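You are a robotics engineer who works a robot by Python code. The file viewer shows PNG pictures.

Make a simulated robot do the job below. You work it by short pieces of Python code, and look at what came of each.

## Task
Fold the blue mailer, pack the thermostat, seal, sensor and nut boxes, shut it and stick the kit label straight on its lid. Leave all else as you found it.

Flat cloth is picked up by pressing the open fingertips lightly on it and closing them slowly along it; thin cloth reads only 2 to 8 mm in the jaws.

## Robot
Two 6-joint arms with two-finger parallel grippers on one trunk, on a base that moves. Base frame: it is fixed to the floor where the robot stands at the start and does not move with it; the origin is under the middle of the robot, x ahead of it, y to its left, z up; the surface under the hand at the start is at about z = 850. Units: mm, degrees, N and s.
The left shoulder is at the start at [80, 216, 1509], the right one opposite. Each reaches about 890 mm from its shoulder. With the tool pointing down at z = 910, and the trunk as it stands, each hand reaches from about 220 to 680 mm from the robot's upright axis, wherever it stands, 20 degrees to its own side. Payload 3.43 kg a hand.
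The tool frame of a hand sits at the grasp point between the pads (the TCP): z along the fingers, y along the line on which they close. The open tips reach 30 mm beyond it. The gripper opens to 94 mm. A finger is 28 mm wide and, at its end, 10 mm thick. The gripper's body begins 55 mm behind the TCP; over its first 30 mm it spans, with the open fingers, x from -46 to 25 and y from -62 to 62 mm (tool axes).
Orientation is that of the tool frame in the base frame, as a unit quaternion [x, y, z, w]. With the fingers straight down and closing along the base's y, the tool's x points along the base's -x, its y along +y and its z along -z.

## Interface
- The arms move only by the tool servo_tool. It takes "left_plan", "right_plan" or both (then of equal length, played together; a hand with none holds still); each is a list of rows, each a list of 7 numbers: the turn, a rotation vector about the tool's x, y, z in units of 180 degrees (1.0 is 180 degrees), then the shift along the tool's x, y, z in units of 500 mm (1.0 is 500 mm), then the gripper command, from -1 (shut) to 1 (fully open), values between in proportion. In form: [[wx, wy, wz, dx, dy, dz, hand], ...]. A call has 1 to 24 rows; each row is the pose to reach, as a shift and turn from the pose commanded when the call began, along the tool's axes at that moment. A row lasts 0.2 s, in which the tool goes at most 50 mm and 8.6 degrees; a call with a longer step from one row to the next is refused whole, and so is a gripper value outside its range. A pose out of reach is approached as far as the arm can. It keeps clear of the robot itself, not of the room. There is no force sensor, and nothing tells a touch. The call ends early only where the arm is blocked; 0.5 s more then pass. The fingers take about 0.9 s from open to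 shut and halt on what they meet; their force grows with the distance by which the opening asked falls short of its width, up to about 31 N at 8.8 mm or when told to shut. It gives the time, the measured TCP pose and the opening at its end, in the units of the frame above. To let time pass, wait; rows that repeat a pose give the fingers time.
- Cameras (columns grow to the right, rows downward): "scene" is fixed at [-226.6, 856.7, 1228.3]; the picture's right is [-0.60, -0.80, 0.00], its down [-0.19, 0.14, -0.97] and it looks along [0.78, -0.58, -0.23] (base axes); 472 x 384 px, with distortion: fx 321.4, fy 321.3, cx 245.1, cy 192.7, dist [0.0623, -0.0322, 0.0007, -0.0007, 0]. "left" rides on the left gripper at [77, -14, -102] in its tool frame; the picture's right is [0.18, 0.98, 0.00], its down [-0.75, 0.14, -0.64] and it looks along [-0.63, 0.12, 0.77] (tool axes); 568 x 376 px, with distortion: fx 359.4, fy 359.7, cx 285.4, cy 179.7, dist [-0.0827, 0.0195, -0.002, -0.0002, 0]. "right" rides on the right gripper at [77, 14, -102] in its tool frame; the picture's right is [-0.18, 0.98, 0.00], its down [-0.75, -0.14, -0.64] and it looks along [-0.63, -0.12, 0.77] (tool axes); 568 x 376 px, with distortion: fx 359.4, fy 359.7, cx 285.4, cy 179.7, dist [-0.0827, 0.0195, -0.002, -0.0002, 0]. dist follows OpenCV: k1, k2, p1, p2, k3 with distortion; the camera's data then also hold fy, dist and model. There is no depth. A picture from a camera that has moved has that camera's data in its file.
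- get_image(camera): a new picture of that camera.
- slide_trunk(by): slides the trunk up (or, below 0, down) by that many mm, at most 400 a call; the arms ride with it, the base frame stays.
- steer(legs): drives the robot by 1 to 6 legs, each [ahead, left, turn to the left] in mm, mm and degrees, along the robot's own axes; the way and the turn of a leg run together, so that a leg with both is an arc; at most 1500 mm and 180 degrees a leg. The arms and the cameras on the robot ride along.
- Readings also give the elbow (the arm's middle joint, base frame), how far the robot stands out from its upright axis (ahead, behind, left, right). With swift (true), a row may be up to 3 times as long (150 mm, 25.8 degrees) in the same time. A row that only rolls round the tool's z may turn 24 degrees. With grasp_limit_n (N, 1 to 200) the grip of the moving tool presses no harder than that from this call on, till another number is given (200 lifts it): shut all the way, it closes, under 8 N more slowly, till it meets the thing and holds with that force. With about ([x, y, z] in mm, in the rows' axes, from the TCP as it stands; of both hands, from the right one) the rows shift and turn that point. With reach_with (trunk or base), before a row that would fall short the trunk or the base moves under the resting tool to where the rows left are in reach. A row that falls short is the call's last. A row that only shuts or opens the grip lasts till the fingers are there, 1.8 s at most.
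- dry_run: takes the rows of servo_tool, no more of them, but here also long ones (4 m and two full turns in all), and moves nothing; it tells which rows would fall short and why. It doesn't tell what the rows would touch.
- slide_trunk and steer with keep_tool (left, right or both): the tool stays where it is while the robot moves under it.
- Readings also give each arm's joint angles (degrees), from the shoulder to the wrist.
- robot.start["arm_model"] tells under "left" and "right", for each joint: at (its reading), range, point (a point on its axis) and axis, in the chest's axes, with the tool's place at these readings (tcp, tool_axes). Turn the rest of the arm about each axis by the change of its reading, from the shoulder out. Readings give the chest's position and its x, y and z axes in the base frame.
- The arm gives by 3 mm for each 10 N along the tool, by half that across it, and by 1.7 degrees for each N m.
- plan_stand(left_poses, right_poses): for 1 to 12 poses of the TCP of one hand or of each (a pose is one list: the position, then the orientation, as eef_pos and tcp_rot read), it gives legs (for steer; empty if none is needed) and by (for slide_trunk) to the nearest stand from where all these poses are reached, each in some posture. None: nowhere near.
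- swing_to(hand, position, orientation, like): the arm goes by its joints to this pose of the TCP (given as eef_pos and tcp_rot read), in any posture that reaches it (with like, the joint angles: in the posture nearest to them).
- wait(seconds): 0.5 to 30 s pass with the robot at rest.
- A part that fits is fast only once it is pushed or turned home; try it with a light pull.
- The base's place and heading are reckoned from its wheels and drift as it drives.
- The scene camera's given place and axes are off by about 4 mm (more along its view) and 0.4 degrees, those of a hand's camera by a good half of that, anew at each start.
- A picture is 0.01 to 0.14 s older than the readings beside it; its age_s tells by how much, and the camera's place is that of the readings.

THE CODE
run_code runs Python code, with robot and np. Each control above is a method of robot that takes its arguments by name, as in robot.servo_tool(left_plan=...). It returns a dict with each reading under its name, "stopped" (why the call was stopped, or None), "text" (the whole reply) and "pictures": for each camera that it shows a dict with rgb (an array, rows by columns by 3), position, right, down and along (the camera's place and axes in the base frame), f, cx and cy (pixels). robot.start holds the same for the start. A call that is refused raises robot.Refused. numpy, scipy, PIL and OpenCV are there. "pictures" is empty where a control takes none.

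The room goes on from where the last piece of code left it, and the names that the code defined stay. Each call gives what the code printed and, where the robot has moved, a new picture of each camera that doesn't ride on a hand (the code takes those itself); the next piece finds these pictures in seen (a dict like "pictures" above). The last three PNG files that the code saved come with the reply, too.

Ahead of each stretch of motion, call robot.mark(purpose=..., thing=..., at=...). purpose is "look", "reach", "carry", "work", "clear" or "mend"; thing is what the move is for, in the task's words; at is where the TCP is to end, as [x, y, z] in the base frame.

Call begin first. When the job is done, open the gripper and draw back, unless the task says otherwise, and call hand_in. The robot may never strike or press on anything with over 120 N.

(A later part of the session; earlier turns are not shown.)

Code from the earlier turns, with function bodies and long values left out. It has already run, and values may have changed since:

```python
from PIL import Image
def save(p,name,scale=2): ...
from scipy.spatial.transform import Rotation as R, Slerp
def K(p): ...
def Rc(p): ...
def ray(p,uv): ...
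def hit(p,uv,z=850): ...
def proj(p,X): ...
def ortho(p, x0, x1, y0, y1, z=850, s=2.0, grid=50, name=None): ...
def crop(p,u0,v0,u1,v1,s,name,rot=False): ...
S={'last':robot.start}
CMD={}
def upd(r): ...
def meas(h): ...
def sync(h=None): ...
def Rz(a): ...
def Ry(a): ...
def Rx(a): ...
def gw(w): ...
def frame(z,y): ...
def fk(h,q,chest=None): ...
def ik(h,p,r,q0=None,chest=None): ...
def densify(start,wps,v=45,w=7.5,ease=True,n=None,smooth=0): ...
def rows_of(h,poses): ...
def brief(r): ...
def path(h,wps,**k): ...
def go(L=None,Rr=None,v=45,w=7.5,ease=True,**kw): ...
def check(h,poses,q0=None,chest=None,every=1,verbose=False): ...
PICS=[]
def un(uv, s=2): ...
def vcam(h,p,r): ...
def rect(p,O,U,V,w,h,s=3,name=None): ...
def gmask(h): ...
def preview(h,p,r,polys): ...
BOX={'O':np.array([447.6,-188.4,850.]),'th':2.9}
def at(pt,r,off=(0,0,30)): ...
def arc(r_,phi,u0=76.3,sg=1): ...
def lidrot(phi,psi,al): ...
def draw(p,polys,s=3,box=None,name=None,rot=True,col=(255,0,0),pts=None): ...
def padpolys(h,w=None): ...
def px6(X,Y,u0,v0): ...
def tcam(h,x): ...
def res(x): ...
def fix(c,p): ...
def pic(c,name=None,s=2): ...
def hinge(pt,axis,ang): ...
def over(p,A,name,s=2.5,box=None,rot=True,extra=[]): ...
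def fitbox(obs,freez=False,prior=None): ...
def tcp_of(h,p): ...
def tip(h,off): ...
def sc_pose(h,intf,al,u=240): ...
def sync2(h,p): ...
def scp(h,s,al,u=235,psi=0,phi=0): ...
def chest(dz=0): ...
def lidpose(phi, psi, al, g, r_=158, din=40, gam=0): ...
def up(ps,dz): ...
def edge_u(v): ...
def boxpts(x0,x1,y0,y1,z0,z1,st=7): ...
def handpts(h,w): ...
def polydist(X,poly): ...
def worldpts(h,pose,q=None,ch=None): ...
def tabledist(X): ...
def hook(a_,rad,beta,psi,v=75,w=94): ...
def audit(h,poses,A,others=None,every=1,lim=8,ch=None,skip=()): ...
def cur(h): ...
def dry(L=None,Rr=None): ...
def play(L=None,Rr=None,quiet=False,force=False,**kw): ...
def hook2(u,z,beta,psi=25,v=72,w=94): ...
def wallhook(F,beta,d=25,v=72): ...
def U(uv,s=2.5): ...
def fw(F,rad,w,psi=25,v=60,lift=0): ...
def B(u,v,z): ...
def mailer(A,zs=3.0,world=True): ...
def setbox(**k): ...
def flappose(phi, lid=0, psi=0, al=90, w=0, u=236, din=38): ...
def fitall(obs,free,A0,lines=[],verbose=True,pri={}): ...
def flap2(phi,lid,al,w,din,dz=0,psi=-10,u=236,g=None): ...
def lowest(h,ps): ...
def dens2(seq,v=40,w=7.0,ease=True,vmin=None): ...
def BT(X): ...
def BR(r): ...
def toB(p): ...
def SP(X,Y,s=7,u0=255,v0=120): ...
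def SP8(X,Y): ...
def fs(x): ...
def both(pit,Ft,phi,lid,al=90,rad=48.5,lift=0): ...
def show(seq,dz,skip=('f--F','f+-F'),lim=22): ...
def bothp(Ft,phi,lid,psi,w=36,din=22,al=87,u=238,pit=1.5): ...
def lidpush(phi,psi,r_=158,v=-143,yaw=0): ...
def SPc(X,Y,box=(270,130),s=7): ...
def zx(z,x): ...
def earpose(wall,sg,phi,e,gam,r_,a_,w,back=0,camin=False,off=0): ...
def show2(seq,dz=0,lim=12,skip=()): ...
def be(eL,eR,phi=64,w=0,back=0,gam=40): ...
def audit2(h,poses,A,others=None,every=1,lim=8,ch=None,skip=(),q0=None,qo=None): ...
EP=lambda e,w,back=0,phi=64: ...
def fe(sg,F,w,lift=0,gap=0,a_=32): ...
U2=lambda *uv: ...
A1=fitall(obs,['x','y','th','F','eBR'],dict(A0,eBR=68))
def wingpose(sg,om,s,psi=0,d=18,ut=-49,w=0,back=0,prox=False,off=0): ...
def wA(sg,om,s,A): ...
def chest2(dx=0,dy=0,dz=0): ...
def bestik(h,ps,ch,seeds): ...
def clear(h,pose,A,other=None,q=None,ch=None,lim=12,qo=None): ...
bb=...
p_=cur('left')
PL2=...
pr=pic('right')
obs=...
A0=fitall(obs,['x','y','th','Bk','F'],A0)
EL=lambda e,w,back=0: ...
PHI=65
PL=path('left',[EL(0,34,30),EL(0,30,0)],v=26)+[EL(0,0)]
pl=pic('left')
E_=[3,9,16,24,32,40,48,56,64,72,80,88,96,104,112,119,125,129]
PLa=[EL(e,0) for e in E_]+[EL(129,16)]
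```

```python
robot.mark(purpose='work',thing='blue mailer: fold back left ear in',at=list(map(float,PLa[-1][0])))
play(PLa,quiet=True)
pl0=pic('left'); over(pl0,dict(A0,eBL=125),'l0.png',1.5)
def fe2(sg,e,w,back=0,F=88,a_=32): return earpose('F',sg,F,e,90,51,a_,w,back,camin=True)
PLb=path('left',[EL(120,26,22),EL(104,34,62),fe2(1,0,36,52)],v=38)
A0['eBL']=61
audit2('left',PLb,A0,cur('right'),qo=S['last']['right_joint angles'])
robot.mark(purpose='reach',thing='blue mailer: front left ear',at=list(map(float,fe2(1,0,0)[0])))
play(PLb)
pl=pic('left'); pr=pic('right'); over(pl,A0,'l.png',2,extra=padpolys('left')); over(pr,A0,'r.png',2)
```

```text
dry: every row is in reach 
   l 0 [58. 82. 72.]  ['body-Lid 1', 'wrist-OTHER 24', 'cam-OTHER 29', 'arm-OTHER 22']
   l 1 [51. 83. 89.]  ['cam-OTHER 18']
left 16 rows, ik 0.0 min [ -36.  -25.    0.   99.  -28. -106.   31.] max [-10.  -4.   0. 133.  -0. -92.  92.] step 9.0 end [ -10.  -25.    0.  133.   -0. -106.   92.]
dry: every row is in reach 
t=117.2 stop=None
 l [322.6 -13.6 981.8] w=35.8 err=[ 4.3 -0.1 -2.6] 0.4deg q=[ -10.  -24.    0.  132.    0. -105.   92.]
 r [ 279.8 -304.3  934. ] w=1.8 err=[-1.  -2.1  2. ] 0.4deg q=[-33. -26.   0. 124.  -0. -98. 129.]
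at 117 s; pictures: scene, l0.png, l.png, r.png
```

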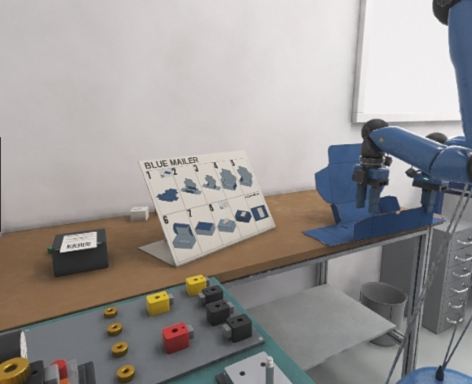

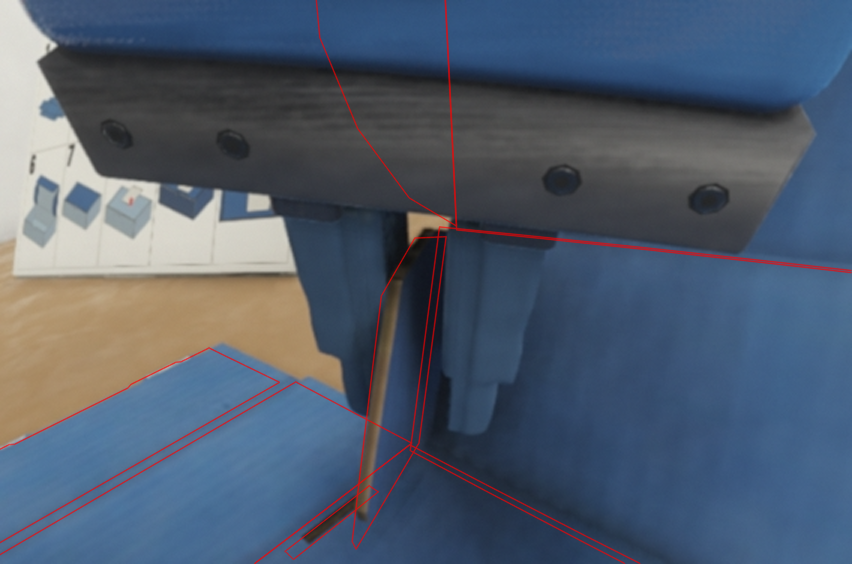

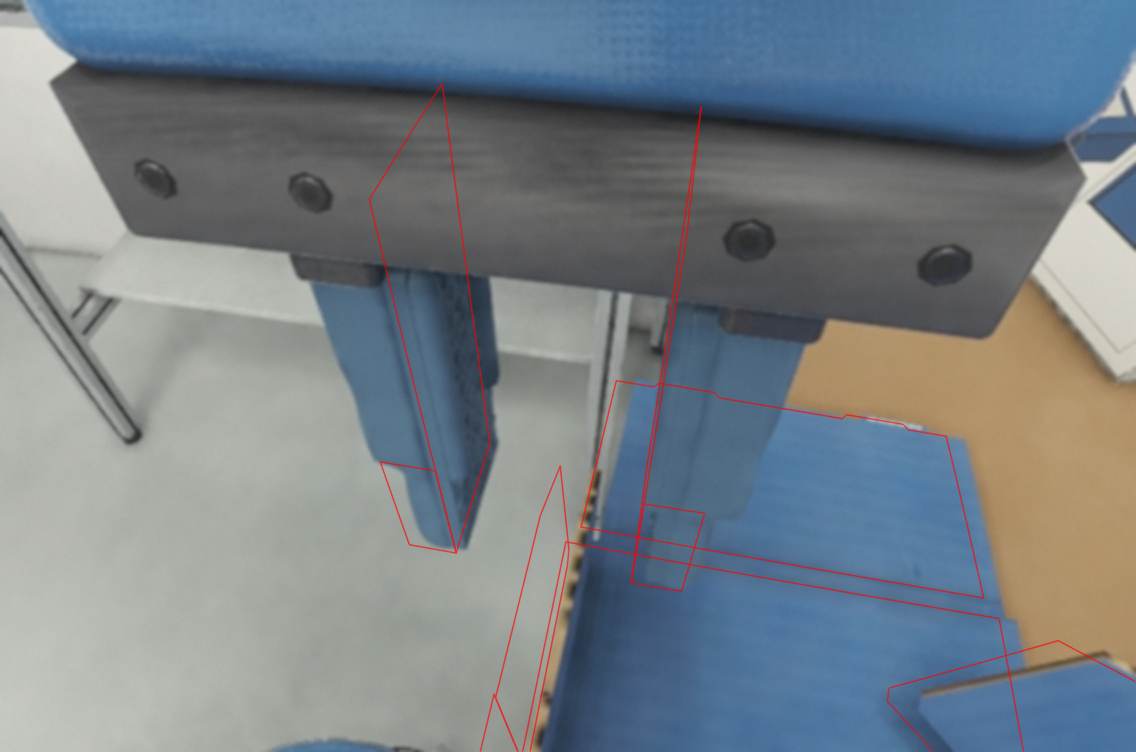

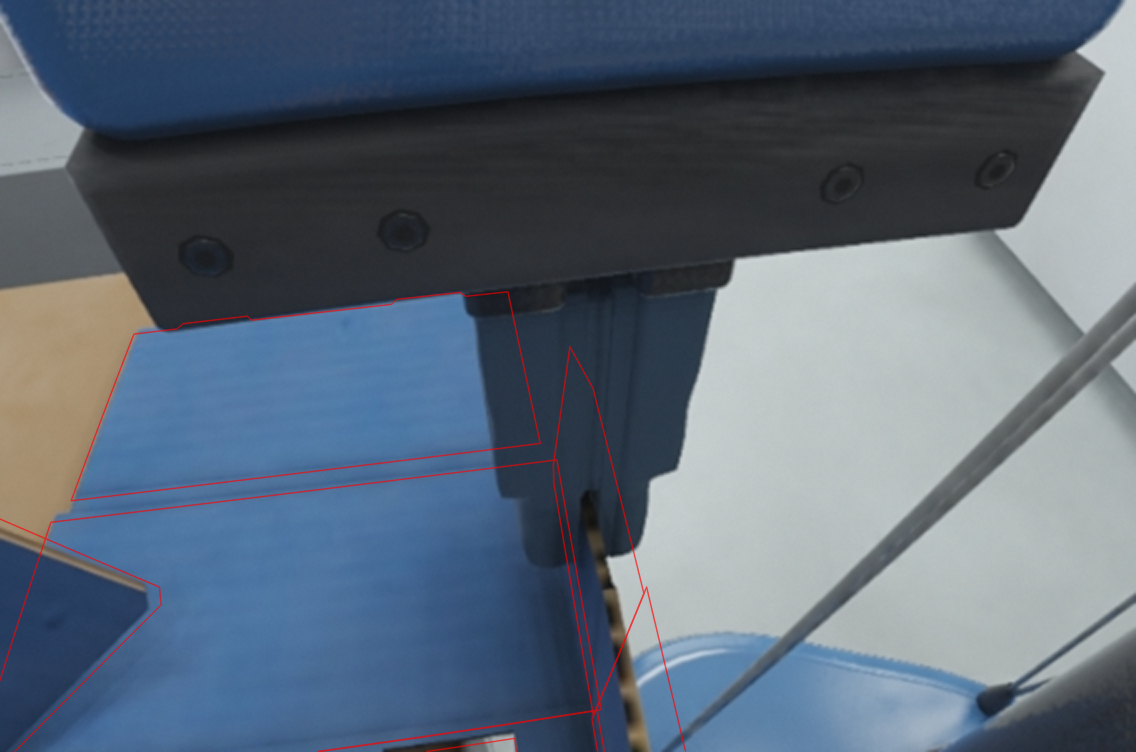

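```python
obs=[(pl,U2(965,440),'iL',2),(pl,U2(632,385),'iL',11),(pl,U2(1018,620),'oL',2),(pl,U2(922,694),'eBL',2),(pl,U2(1106,655),'eBL',3),(pr,U2(133,332),'iR',2),(pr,U2(55,516),'oR',2),(pr,U2(147,590),'eBR',2),(pr,U2(515,733),'',(-55.5,-112.5,3))]
A0=fitall(obs,['x','y','th','Bk','F','eBL','eBR'],A0,lines=[(pl,U2(552,715),'eFL',4,5),(pl,U2(578,590),'eFL',4,5)])
sync2('left',pl); sync2('right',pr)
over(pl,A0,'l.png',2); over(pr,A0,'r.png',2); print(tip('right',(0,0,30)),tip('left',(0,0,30)))
```

```text
{'x': 377.8, 'y': -172.3, 'th': -10.0, 'Bk': 61.5, 'F': 91.2, 'eBL': 61.4, 'eBR': 64.0} res [ 0.8 -1.4 -0.3  1.2  1.  -3.5  1.7 -0.4 -0.4  0.7 -3.2  1.5  0.5  0.4  0.5 -0.1  2.1 -2.6  0.1 -0.1]
reading vs picture [-2.3 -0.4  0.1] [ 0.1 -0.   0. ]
reading vs picture [ 0.5 -2.5 -1.5] [-0.1 -0.1 -0. ]
[ -73.6 -147.1   54. ] [-80.6 146.7 101.8]
at 117 s; pictures: l.png, r.png
```

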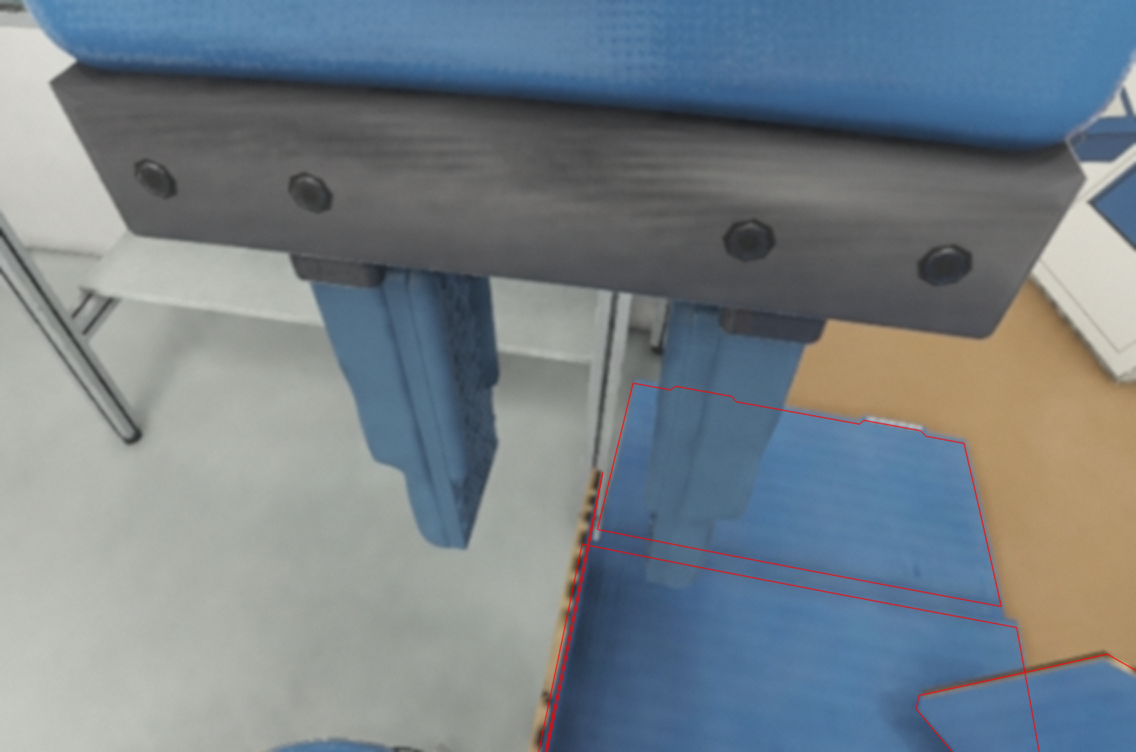

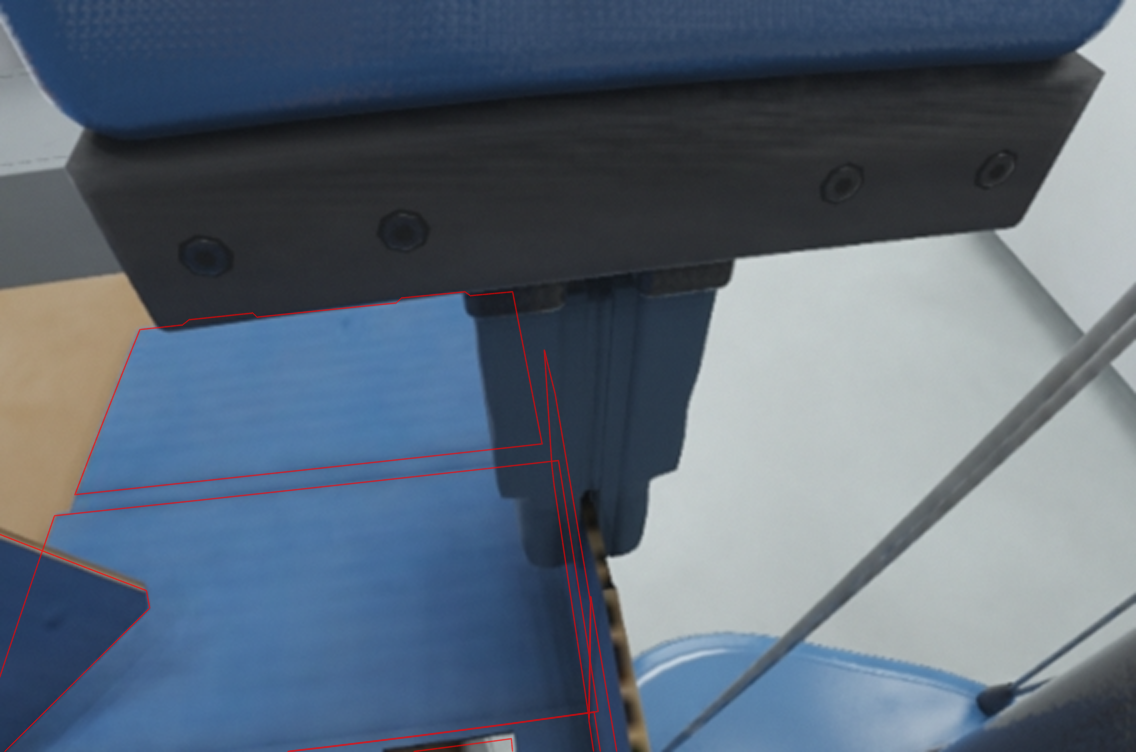

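```python
Fw=90
PL=path('left',[fe2(1,0,26,24,Fw),fe2(1,0,22,0,Fw)],v=26)+[fe2(1,0,0,0,Fw)]
audit2('left',PL,A0,cur('right'),lim=4,qo=S['last']['right_joint angles'])
play(PL)
pl=pic('left'); pr=pic('right'); over(pl,A0,'l.png',2)
print(tip('right',(0,0,30)),tip('left',(0,0,30)))
BOX0=dict(BOX)
# target pose of the blank
tO=np.array([375.8-0.8,-166.5-5.8,850.]); tth=-7.8
def lerpbox(t): setbox(O=BOX0['O']*(1-t)+tO*t,th=BOX0['th']*(1-t)+tth*t)
E_=[3,8,15,23,32,44,58,72,86,100,113,124,132,136]
PL=[];PR=[];AA=[]
offR=CMD['right'][0]-fe2(-1,0,0,0,Fw,32.6)[0]; print(offR)
for e in E_:
    t=min(1,e/44); lerpbox(t); PL.append(fe2(1,e,0,0,Fw)); p_=fe2(-1,e,0,0,Fw,32.6); PR.append((p_[0]+offR*[1-t,1-t,1],p_[1],-1.)); AA.append(dict(A0,F=Fw,eFL=e,eFR=e))
audit2('left',PL,AA,PR,skip=('f+-eF','f--eF'),lim=5); audit2('right',PR,AA,None,skip=('f+-eF','f--eF'),lim=5)
dry(PL,PR); BOX.update(BOX0)
```

```text
l 3 [-76. 146.  82.]  ['f+-eFL 1', 'f--eFL 1']
left 4 rows, ik 0.0 min [ -10.  -23.    0.  122.    0. -104.   91.] max [-10. -23.   0. 129.   0. -99.  91.] step 5.0 end [-10. -23.   0. 122.   0. -99.  91.]
dry: every row is in reach 
t=118.9 stop=None
 l [327.4 -14.4 931.3] w=1.8 err=[-0.6  0.4 -1.2] 0.4deg q=[-11. -23.   0. 122.  -0. -99.  91.]
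 r [ 279.9 -304.2  934.1] w=1.8 err=[ 0.4 -1.2 -0.7] 0.1deg q=[-33. -26.   0. 124.  -0. -98. 129.]
[ -73.6 -147.    54.1] [-77.1 146.8  51.3]
[2.3 0.9 2.3]
left 14 rows, ik 0.0 min [ -24.  -23.    0.  119.    0. -100.  -29.] max [-10. -18.   0. 122.   0. -99.  88.] step 13.0 end [ -24.  -19.    0.  119.    0. -100.  -29.]
right 14 rows, ik 0.0 min [ -39.  -26.    0.  118.    0. -101.   -0.] max [-30. -17.   0. 124.   0. -98. 129.] step 14.0 end [ -39.  -17.    0.  118.    0. -101.   -0.]
dry: every row is in reach
at 119 s; pictures: scene, l.png
```

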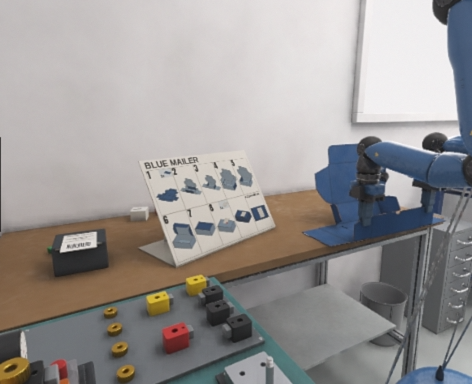

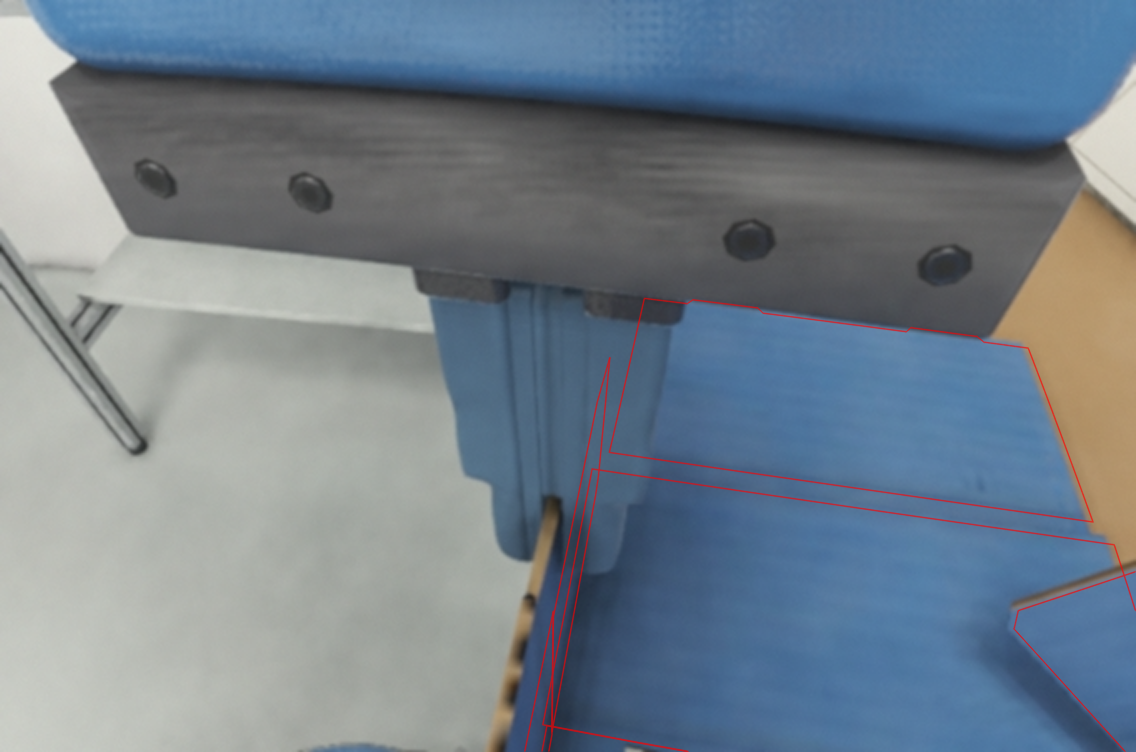

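```python
robot.mark(purpose='work',thing='blue mailer: fold both front ears in',at=list(map(float,PR[-1][0])))
play(PL,PR)
lerpbox(1)
A0=dict(A0,F=90)
pl=pic('left'); pr=pic('right'); A1=dict(A0,eFL=136,eFR=136); over(pl,A1,'l.png',2); over(pr,A1,'r.png',2)
```

```text
dry: every row is in reach 
Traceback (most recent call last):
  File "code99", line 3, in <module>
    play(PL,PR)
    ~~~~^^^^^^^
  File "code37", line 17, in play
    r=robot.servo_tool(**{h+'_plan':rows_of(h,c) for h,c in ch.items()},**kw)
Refused: row 5 steps farther than a row can; nothing moved
at 119 s; pictures: scene
```

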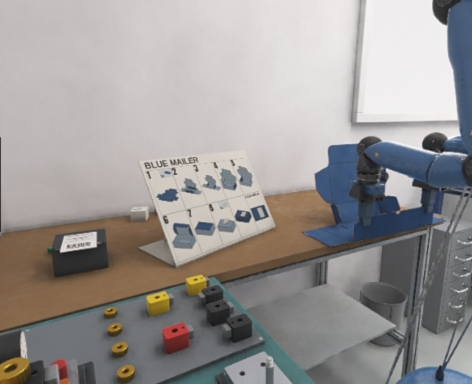

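```python
E_=[3,9,16,23,31,39,47,55,63,71,79,87,95,103,111,119,127,133,136]
PL=[];PR=[]
for e in E_:
    t=min(1,e/47); lerpbox(t); PL.append(fe2(1,e,0,0,Fw)); p_=fe2(-1,e,0,0,Fw,32.6); PR.append((p_[0]+offR*[1-t,1-t,1],p_[1],-1.))
play(PL,PR)
lerpbox(1)
A0=dict(A0,F=90)
pl=pic('left'); pr=pic('right'); A1=dict(A0,eFL=136,eFR=136); over(pl,A1,'l.png',2); over(pr,A1,'r.png',2)
```

```text
dry: every row is in reach 
t=123.2 stop=None
 l [332.6 -75.2 932.1] w=2.1 err=[-1.2 -0.9 -0.4] 0.4deg q=[ -25.  -19.    0.  119.    0. -100.  -29.]
 r [ 310.5 -257.3  933. ] w=1.8 err=[ 1.  -2.1 -1.8] 0.6deg q=[ -38.  -18.    0.  118.    0. -101.   -1.]
at 123 s; pictures: scene, l.png, r.png
```

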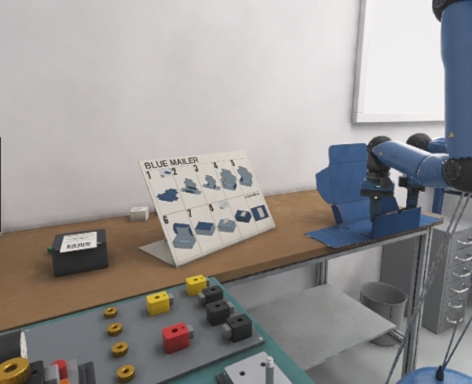

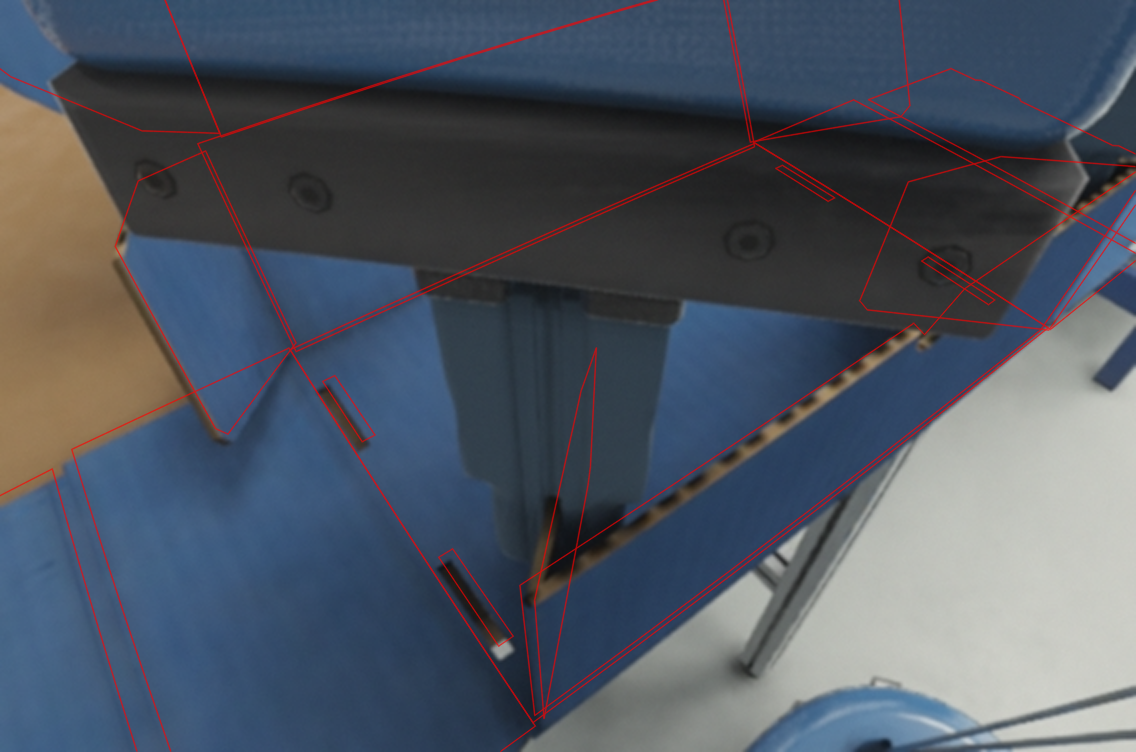

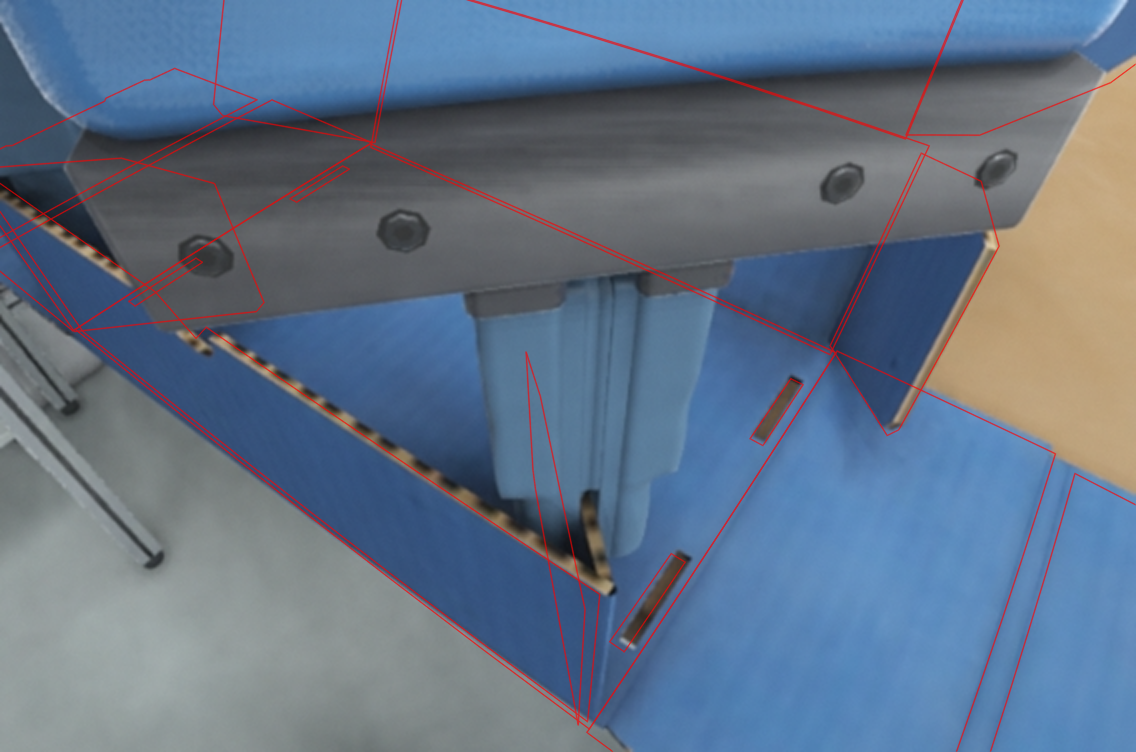

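```python
tgt=np.array([[-560,-190,0],[-480,-480,0],[-480,100,0.]])
ims=[]
for i,(c,p) in enumerate(PICS):
    Xc=(tgt-p['position'])@Rc(p)
    ok=(Xc[:,2]>0)&(np.abs(Xc[:,0]/Xc[:,2])<.8)&(np.abs(Xc[:,1]/Xc[:,2])<.53)
    if ok.any(): print(i,c,ok,np.round(p['position'])); ims.append(i)
foot=np.array([[-570,200,0],[-570,-600,0],[-200,-600,0],[-200,200,0.]])
sel=ims[:: max(1,len(ims)//4)][:4]
if sel: Image.fromarray(np.vstack([np.hstack([draw(PICS[i][1],[foot],1.3) for i in sel[k:k+2]]+[np.zeros((489,738,3),np.uint8)]*(2-len(sel[k:k+2]))) for k in range(0,len(sel),2)])).save('m.png')
```

```text
78 right [False  True False] [ 345. -231. 1054.]
81 right [False  True False] [ 369. -234. 1036.]
83 right [False  True False] [ 304. -226. 1036.]
85 right [False  True False] [ 305. -226. 1037.]
89 right [False  True False] [ 305. -226. 1037.]
91 right [False  True False] [ 304. -226. 1037.]
at 123 s; pictures: m.png
```

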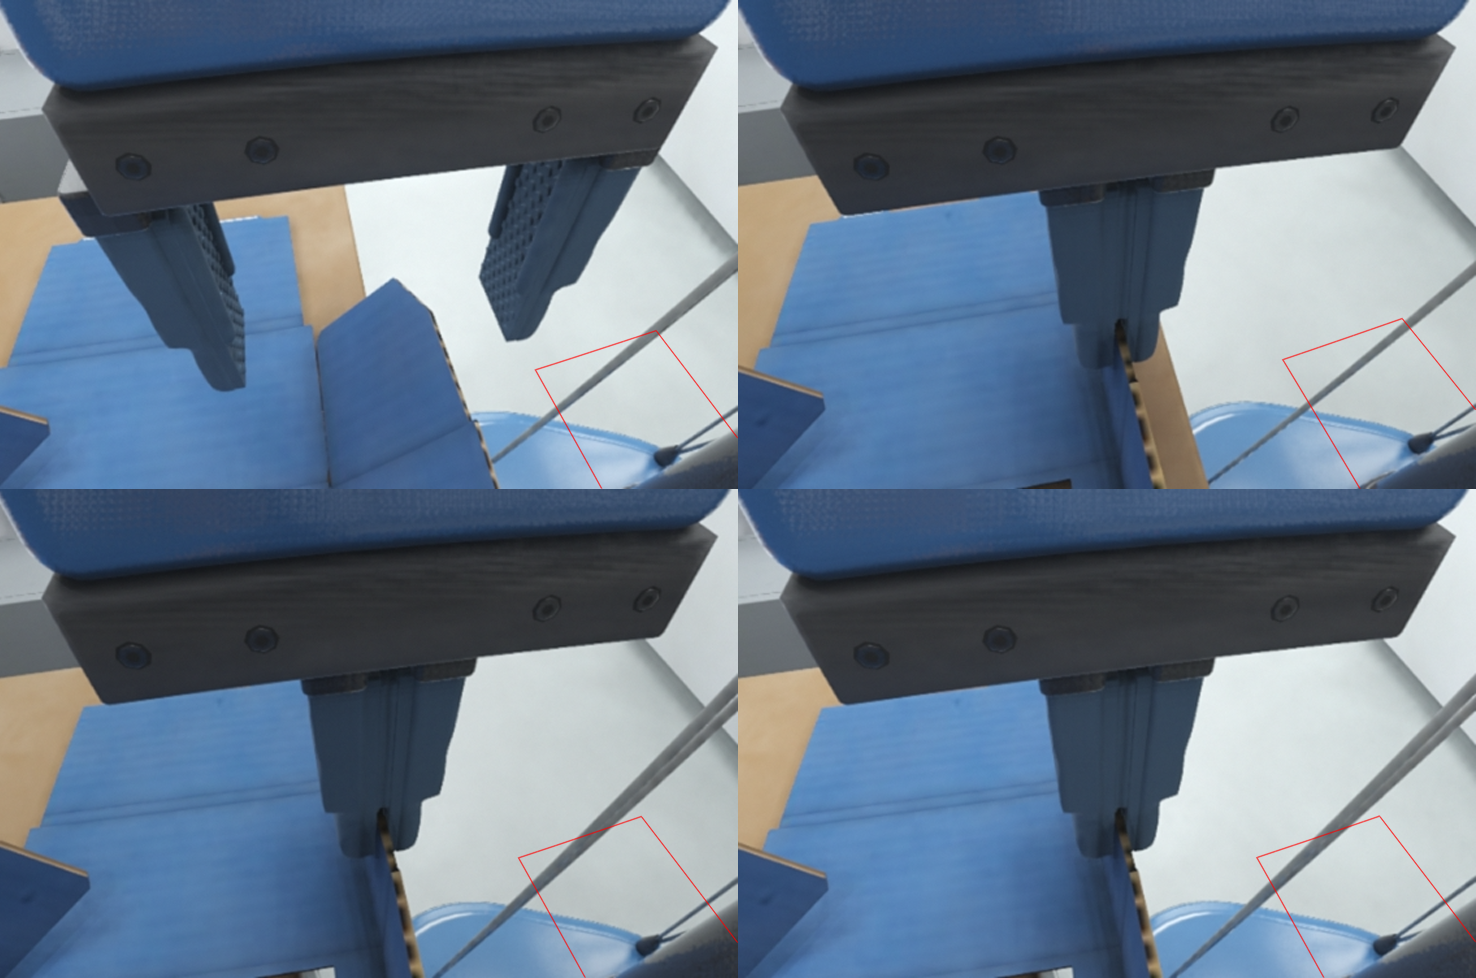

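```python
print(hit(PICS[91][1],un([(1400-738)/1.3,(638-489)/1.3],1),0),hit(PICS[91][1],un([(1470-738)/1.3,(715-489)/1.3],1),0))
A0=dict(A0,F=60,Bk=61,eFL=64,eFR=64,eBL=61,eBR=63,Lid=14)
def hold(sg,v,w=70,z=3,lean=30,u=0,back=0):
    """press with both tips; tool leans away from side sg; camera on the side away from sg"""
    a=np.radians(lean); zz=np.array([0,sg*np.sin(a),-np.cos(a)]); r=zx(zz,(0,-sg,0))
    return at(np.array([u,v,z])-zz*back,r,(12 if lean>0 else 0,0,30))+(gw(w),)
ch=chest2(-190,0,-55)
relL=[fe2(1,134,14,0,90),fe2(1,126,24,12,90),fe2(1,112,34,44,90)]
relR=[fe2(-1,134,14,0,90),fe2(-1,126,24,12,90),fe2(-1,112,34,44,90)]
FH=hold(-1,-52,70,3)
PL=densify(relL[-1],[hold(-1,-40,60,3,20,-14,78),hold(-1,-52,70,3,30,0,40),FH],v=35)
WP=lambda om,s,w=0,back=0,off=0: wingpose(-1,om,s,30,17,-57,w,back,True,off)
end=WP(0,0,30,45)
sl=Slerp([0,1],R.concatenate([relR[-1][1],end[1]]))
PR=densify(relR[-1],[(B(-110,-190,130),sl(.3),gw(34)),(B(-135,-250,70),sl(.7),gw(30)),end],v=40)
ql=ik('left',*PL[0][:2],[0,0,0,80,0,-90,-30],ch)[0]
QL=audit2('left',PL,A0,PR,ch=ch,q0=ql,lim=8)
QR=audit2('right',PR,A0,None,ch=ch,q0=[-20,0,0,80,0,-90,0],lim=8); print(np.round(QR))
KS=[(0,0),(8,0),(16,0),(24,0),(32,0),(40,0),(40,15),(40,30),(40,45),(40,60),(40,75),(40,90),(40,105),(50,90),(60,72),(70,55),(80,40),(88,28)]
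PW=[WP(*k) for k in KS]
QW=audit2('right',PW,[wA(-1,*k,dict(A0,eFR=64+26*max(0,k[0]-35)/55,eBR=64+26*max(0,k[0]-35)/55)) for k in KS],FH,ch=ch,q0=QR[-1],lim=6,skip=('f+-iR','f--iR'),qo=QL[-1]); print(np.round(QW))
```

```text
[[-1163.3 -1200.8     0. ]] [[-1109.9  -806.3     0. ]]
   l 0 [-45.  96. 126.] IK 2 []
   l 12 [  0. -47.  35.]  ['f+-base 0', 'f+-table 2', 'f--base 0', 'f--table 2']
left 13 rows, ik 2.3 min [ -17.   13.    0.   73.    1. -115.  -81.] max [-12.  19.   0. 103.  30. -87. -20.] step 8.0 end [-17.  19.   0.  73.  30. -87. -81.]
   r 0 [ -53. -112.  127.] IK 2 []
right 17 rows, ik 2.4 min [ -19.  -28.    0.   77.    2. -115.  -40.] max [ 41.   9.   0. 129. 110. -65.  10.] step 10.0 end [ 36. -23.   0.  77. 110. -65. -40.]
[[ -19.    9.    0.  109.    2. -115.    7.]
 [ -15.    4.    0.  115.    7. -113.    9.]
 [ -10.   -1.    0.  120.   12. -109.   10.]
 [  -5.   -6.    0.  125.   17. -104.   10.]
 [   1.  -12.    0.  128.   22. -100.    9.]
 [   7.  -16.    0.  129.   28.  -94.    7.]
 [  12.  -20.    0.  127.   34.  -88.    4.]
 [  18.  -23.    0.  125.   40.  -83.    0.]
 [  24.  -25.    0.  122.   47.  -79.   -4.]
 [  29.  -27.    0.  119.   55.  -77.   -9.]
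 [  35.  -28.    0.  114.   62.  -76.  -14.]
 [  39.  -28.    0.  109.   69.  -75.  -18.]
 [  40.  -28.    0.  103.   76.  -72.  -22.]
 [  41.  -27.    0.   96.   84.  -69.  -27.]
 [  40.  -26.    0.   89.   93.  -67.  -32.]
 [  38.  -24.    0.   81.  104.  -66.  -37.]
 [  36.  -23.    0.   77.  110.  -65.  -40.]]
   r 11 [ -83. -154.   82.]  ['f+-eFR 2']
   r 12 [ -83. -147.   75.]  ['f+-eFR 0', 'f--eFR 5', 'body-F 0']
   r 13 [ -83. -139.   87.]  ['f+-eFR 0', 'f--eFR 4']
   r 14 [ -83. -132.   98.]  ['f+-eFR 1']
   r 15 [ -83. -123.  106.]  ['f+-eFR 1']
   r 16 [ -83. -112.  110.]  ['f+-eFR 1']
   r 17 [ -83. -103.  113.]  ['f+-eFR 2', 'f--eFR 2']
right 18 rows, ik 0.0 min [-50. -31.   0.  75. -74. -81. -45.] max [ 22. -12.   0. 117. 120. -18.  57.] step 52.0 end [-50. -12.   0. 109. -61. -77.  46.]
[[ 22. -19.   0.  75. 120. -54. -45.]
 [ 21. -22.   0.  84. 113. -48. -43.]
 [ 19. -25.   0.  91. 105. -42. -41.]
 [ 15. -28.   0.  99.  97. -35. -38.]
 [ 10. -30.   0. 105.  85. -27. -31.]
 [  3. -31.   0. 110.  65. -20. -16.]
 [ -7. -31.   0. 115.  12. -18.  26.]
 [-18. -30.   0. 117. -26. -28.  52.]
 [-28. -27.   0. 117. -43. -43.  57.]
 [-36. -24.   0. 115. -52. -56.  54.]
 [-42. -20.   0. 110. -60. -66.  48.]
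 [-46. -15.   0. 103. -67. -75.  41.]
 [-49. -12.   0.  95. -74. -81.  35.]
 [-50. -12.   0.  99. -71. -80.  36.]
 [-50. -12.   0. 104. -68. -79.  38.]
 [-49. -13.   0. 107. -64. -78.  41.]
 [-50. -12.   0. 108. -62. -77.  44.]
 [-50. -12.   0. 109. -61. -77.  46.]]
at 123 s; pictures: none, as the robot has not moved
```

```python
ch=chest2(-190,0,0)
KS=[(0,0),(7,0),(14,0),(21,0),(28,0),(35,0),(36,7),(36,14),(36,21),(36,28),(36,36),(36,44),(36,52),(36,60),(36,68),(36,76),(46,66),(57,55),(68,44),(79,33),(88,24)]
for psi in (30,38):
    WP=lambda om,s,w=0,back=0,off=0: wingpose(-1,om,s,psi,18,-57 if psi==30 else -60,w,back,True,off)
    PW=[WP(0,0,30,45)]+[WP(*k) for k in KS]
    QW=audit2('right',PW,[A0]+[wA(-1,*k,dict(A0,eFR=64+26*max(0,k[0]-35)/55,eBR=64+26*max(0,k[0]-35)/55)) for k in KS],FH,ch=ch,q0=[30,-20,0,70,110,-65,-40],lim=4,skip=('f+-iR','f--iR')); print(np.round(QW[:,4:6].T))
print(ik('left',*FH[:2],[0,10,0,60,30,-80,-80],ch))
for dz in (0,-40):
    print(ik('left',*wingpose(1,0,0,30,18,-57,30,45,True)[:2],[40,0,0,50,90,-80,-40],chest2(-190,0,dz)))
```

```text
r 20 [ -83. -117.  113.]  ['f+-eFR 0']
   r 21 [ -83. -105.  114.]  ['f+-eFR 3', 'f--eFR 3']
right 22 rows, ik 0.0 min [-49. -28.   0.  54. -63. -70. -57.] max [ 36. -11.   0. 106. 126. -10.  68.] step 44.0 end [-49. -13.   0. 100. -61. -70.  57.]
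[[114. 126. 121. 116. 111. 106.  98.  85.  62.  18. -20. -39. -48. -53. -57. -60. -63. -63. -62. -61. -61. -61.]
 [-70. -61. -54. -48. -41. -33. -25. -17. -12. -10. -14. -21. -30. -38. -46. -53. -59. -61. -64. -66. -68. -70.]]
   r 20 [ -84. -116.  116.]  ['f+-eFR 0']
right 22 rows, ik 0.0 min [-48. -28.   0.  51. -54. -79. -51.] max [ 43.  -8.   0. 110. 113. -24.  52.] step 22.0 end [-48. -10.   0. 103. -53. -76.  50.]
[[102. 113. 107. 101.  95.  89.  80.  67.  52.  32.  10. -12. -26. -36. -43. -49. -54. -53. -53. -53. -53. -53.]
 [-79. -70. -64. -58. -52. -45. -38. -32. -27. -24. -25. -29. -36. -44. -52. -59. -65. -68. -70. -73. -75. -76.]]
(array([-16.8,  21. ,   0. ,  60.3,  30.3, -77.7, -86. ]), np.float64(3.991216412999083e-13))
(array([ 45.9,  12.4,   0. ,  25.1,  95.4, -85.8, -52.7]), np.float64(1.5981619987050272e-12))
(array([ 45.9,   1.3,   0. ,  52.2,  94.1, -84.5, -36.8]), np.float64(7.755732275330666e-11))
at 123 s; pictures: none, as the robot has not moved
```

```python
def relp(sg): 
    o=np.array([0,0,2.3 if sg<0 else 0])
    return [(p[0]+o,p[1],p[2]) for p in (fe2(sg,135,13,0,90),fe2(sg,130,22,8,90),fe2(sg,123,30,24,90),fe2(sg,117,34,42,90),fe2(sg,114,34,50,90))]
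robot.mark(purpose='clear',thing='blue mailer: let go of the front ears',at=list(map(float,relp(-1)[-1][0])))
play(relp(1),relp(-1))
pl=pic('left'); pr=pic('right'); over(pl,A0,'l.png',2); over(pr,A0,'r.png',2)
```

```text
dry: every row is in reach 
t=124.8 stop=None
 l [341.1 -66.9 981.7] w=33.9 err=[-1.  -1.5 -0.8] 0.4deg q=[ -22.  -17.    0.  127.    0. -110.   -9.]
 r [ 314.7 -267.5  985.1] w=34.2 err=[ 0.1 -1.   0.3] 0.2deg q=[ -35.  -17.    0.  127.   -0. -110.   18.]
at 125 s; pictures: scene, l.png, r.png
```

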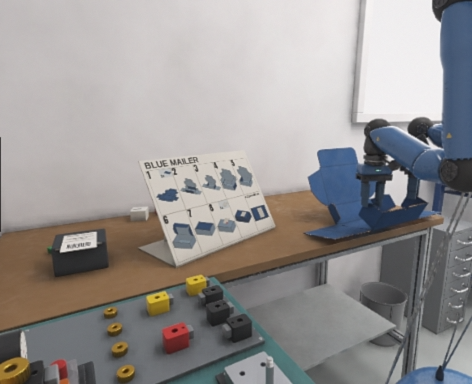

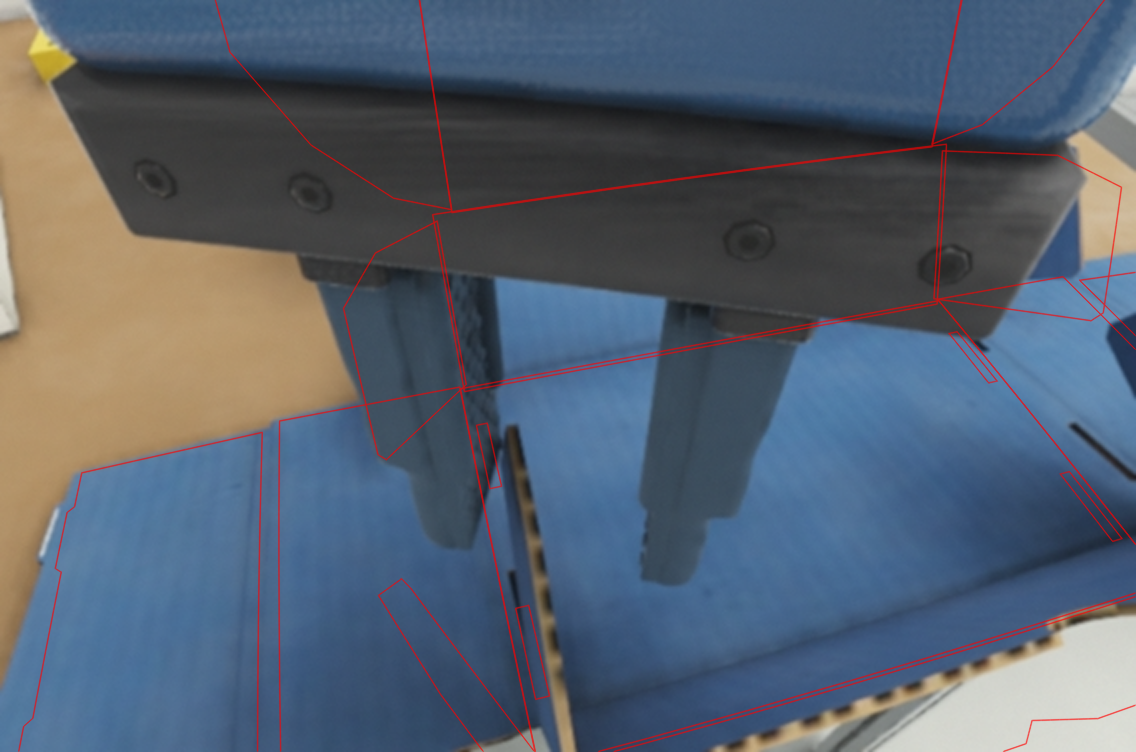

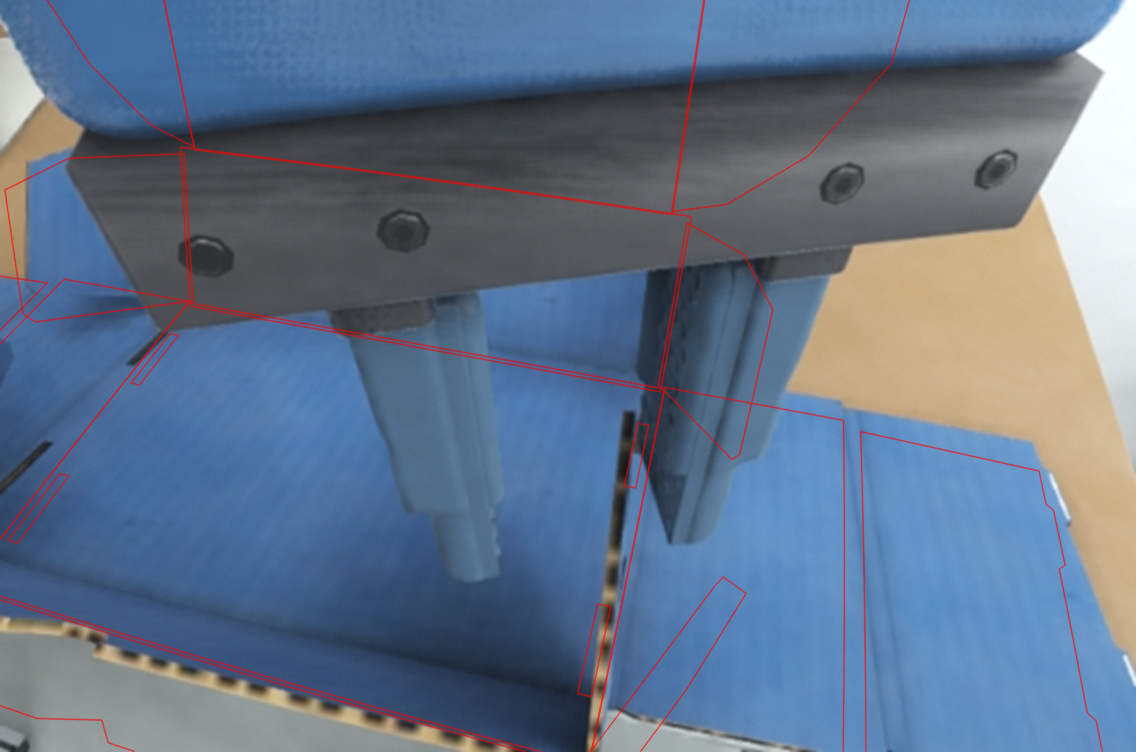

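```python
ps=pic('scene'); over(ps,A0,'s.png',7,(290,130,460,260),False); crop(ps,290,130,460,260,7,'s2.png')
```

```text
at 125 s; pictures: s.png, s2.png
```

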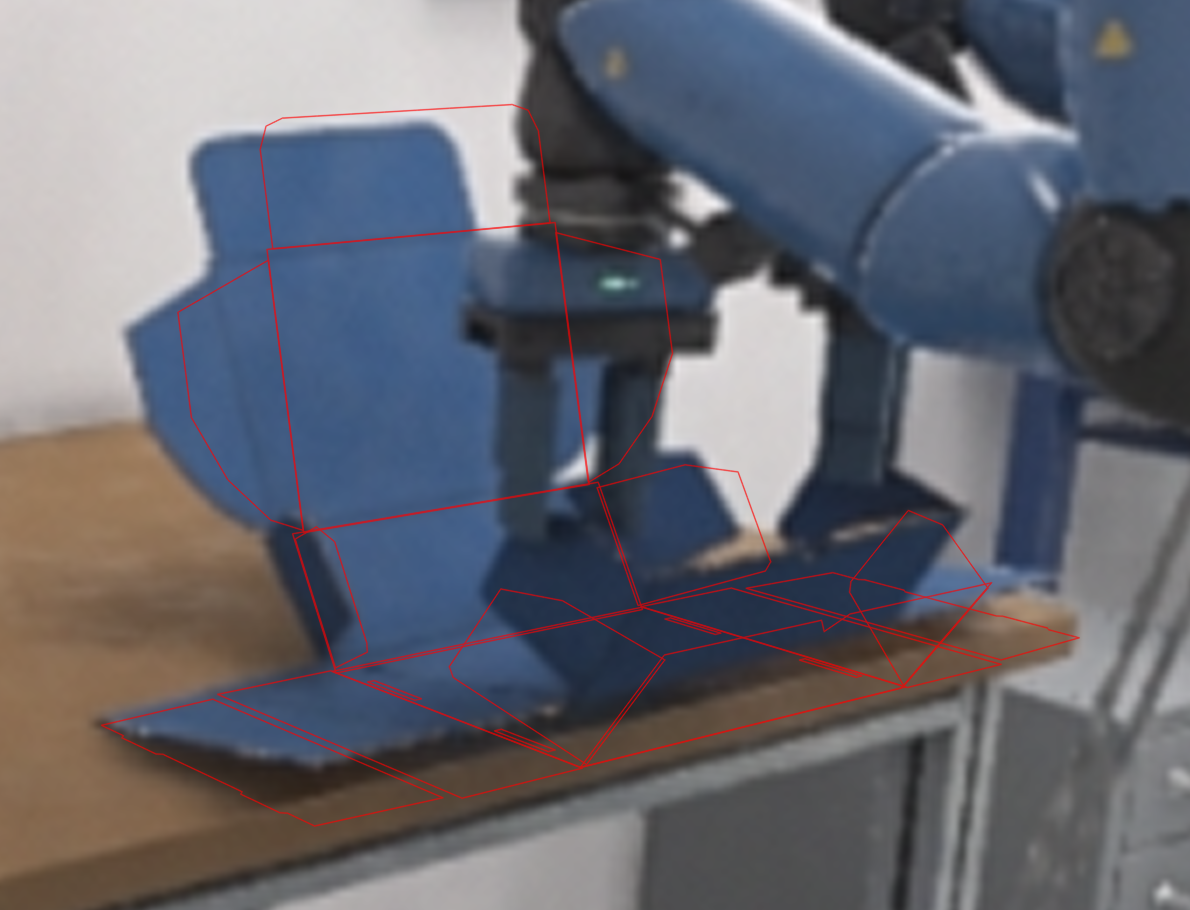

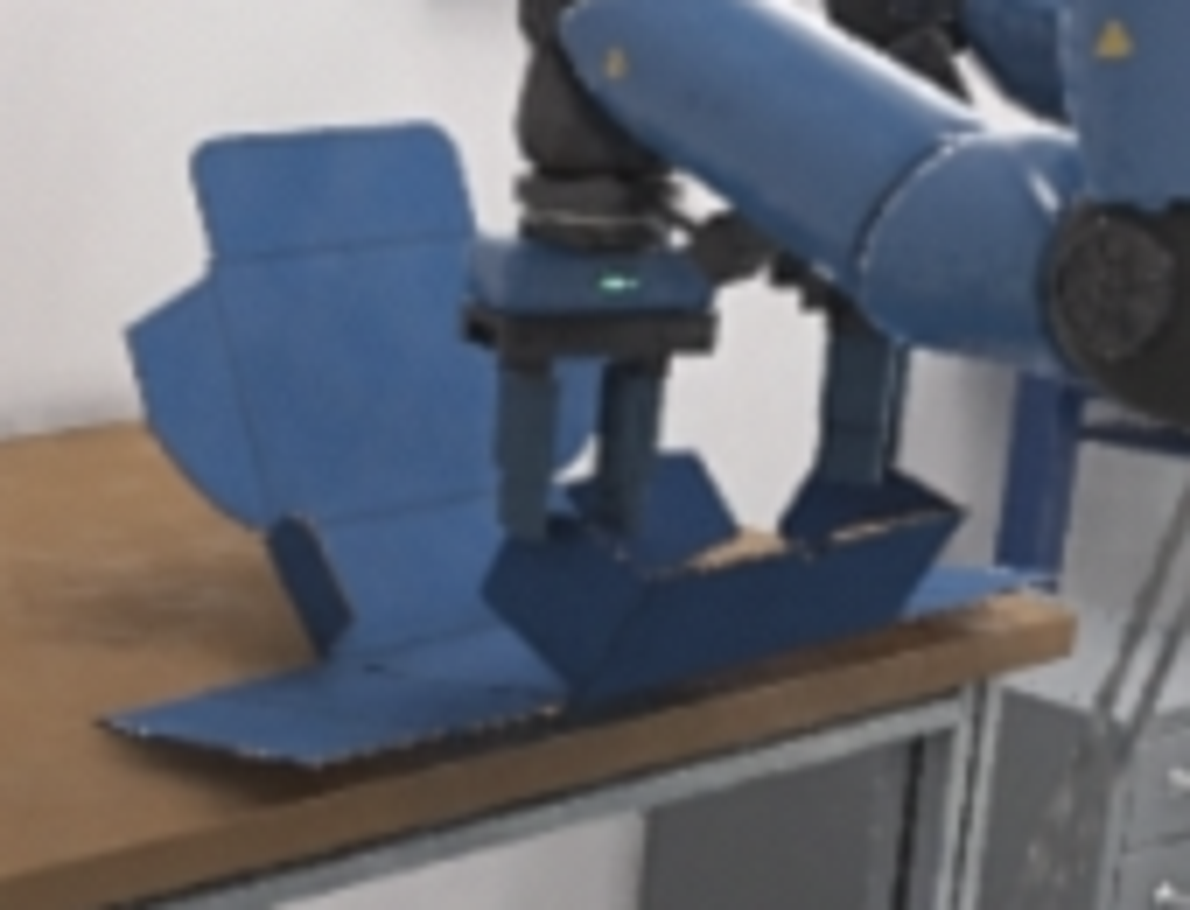

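```python
def ease(h,sg):
    p,r,g=cur(h); out=[]
    for k,(dz_,dv,w_,de) in enumerate([(-4,1,44,2),(-9,3,56,5),(-12,5,68,9),(-12,7,80,13),(-10,8,90,16),(-6,8,90,18)]):
        out.append((p+bb.apply([0,sg*dv,dz_]),Rz(sg*de)*r,gw(w_)))
    return out
bb=BR(R.identity())
PL=ease('left',1); PR=ease('right',-1)
print([np.round(bb.inv().apply(x[1].apply([1,0,0])),2) for x in (cur('left'),PL[-1],cur('right'),PR[-1])])
robot.mark(purpose='mend',thing='blue mailer: ease its lifted front back onto the bench',at=list(map(float,PR[-1][0])))
play(PL,PR)
pl=pic('left'); pr=pic('right'); ps=pic('scene'); over(pl,A0,'l.png',2); over(pr,A0,'r.png',2); over(ps,A0,'s.png',6,(290,130,460,260),False)
```

```text
[array([-0.9,  0.4,  0. ]), array([-1. ,  0.1,  0. ]), array([-0.9, -0.4,  0. ]), array([-1. , -0.1,  0. ])]
dry: every row is in reach 
t=126.6 stop=None
 l [342.3 -57.9 974.6] w=90.1 err=[-0.9 -0.5 -1.9] 0.5deg q=[ -20.  -18.    0.  126.    0. -108.    6.]
 r [ 314.3 -274.9  977. ] w=90.2 err=[ 0.8 -0.5 -1.8] 0.3deg q=[ -34.  -18.    0.  126.    0. -108.   35.]
at 127 s; pictures: scene, l.png, r.png, s.png
```

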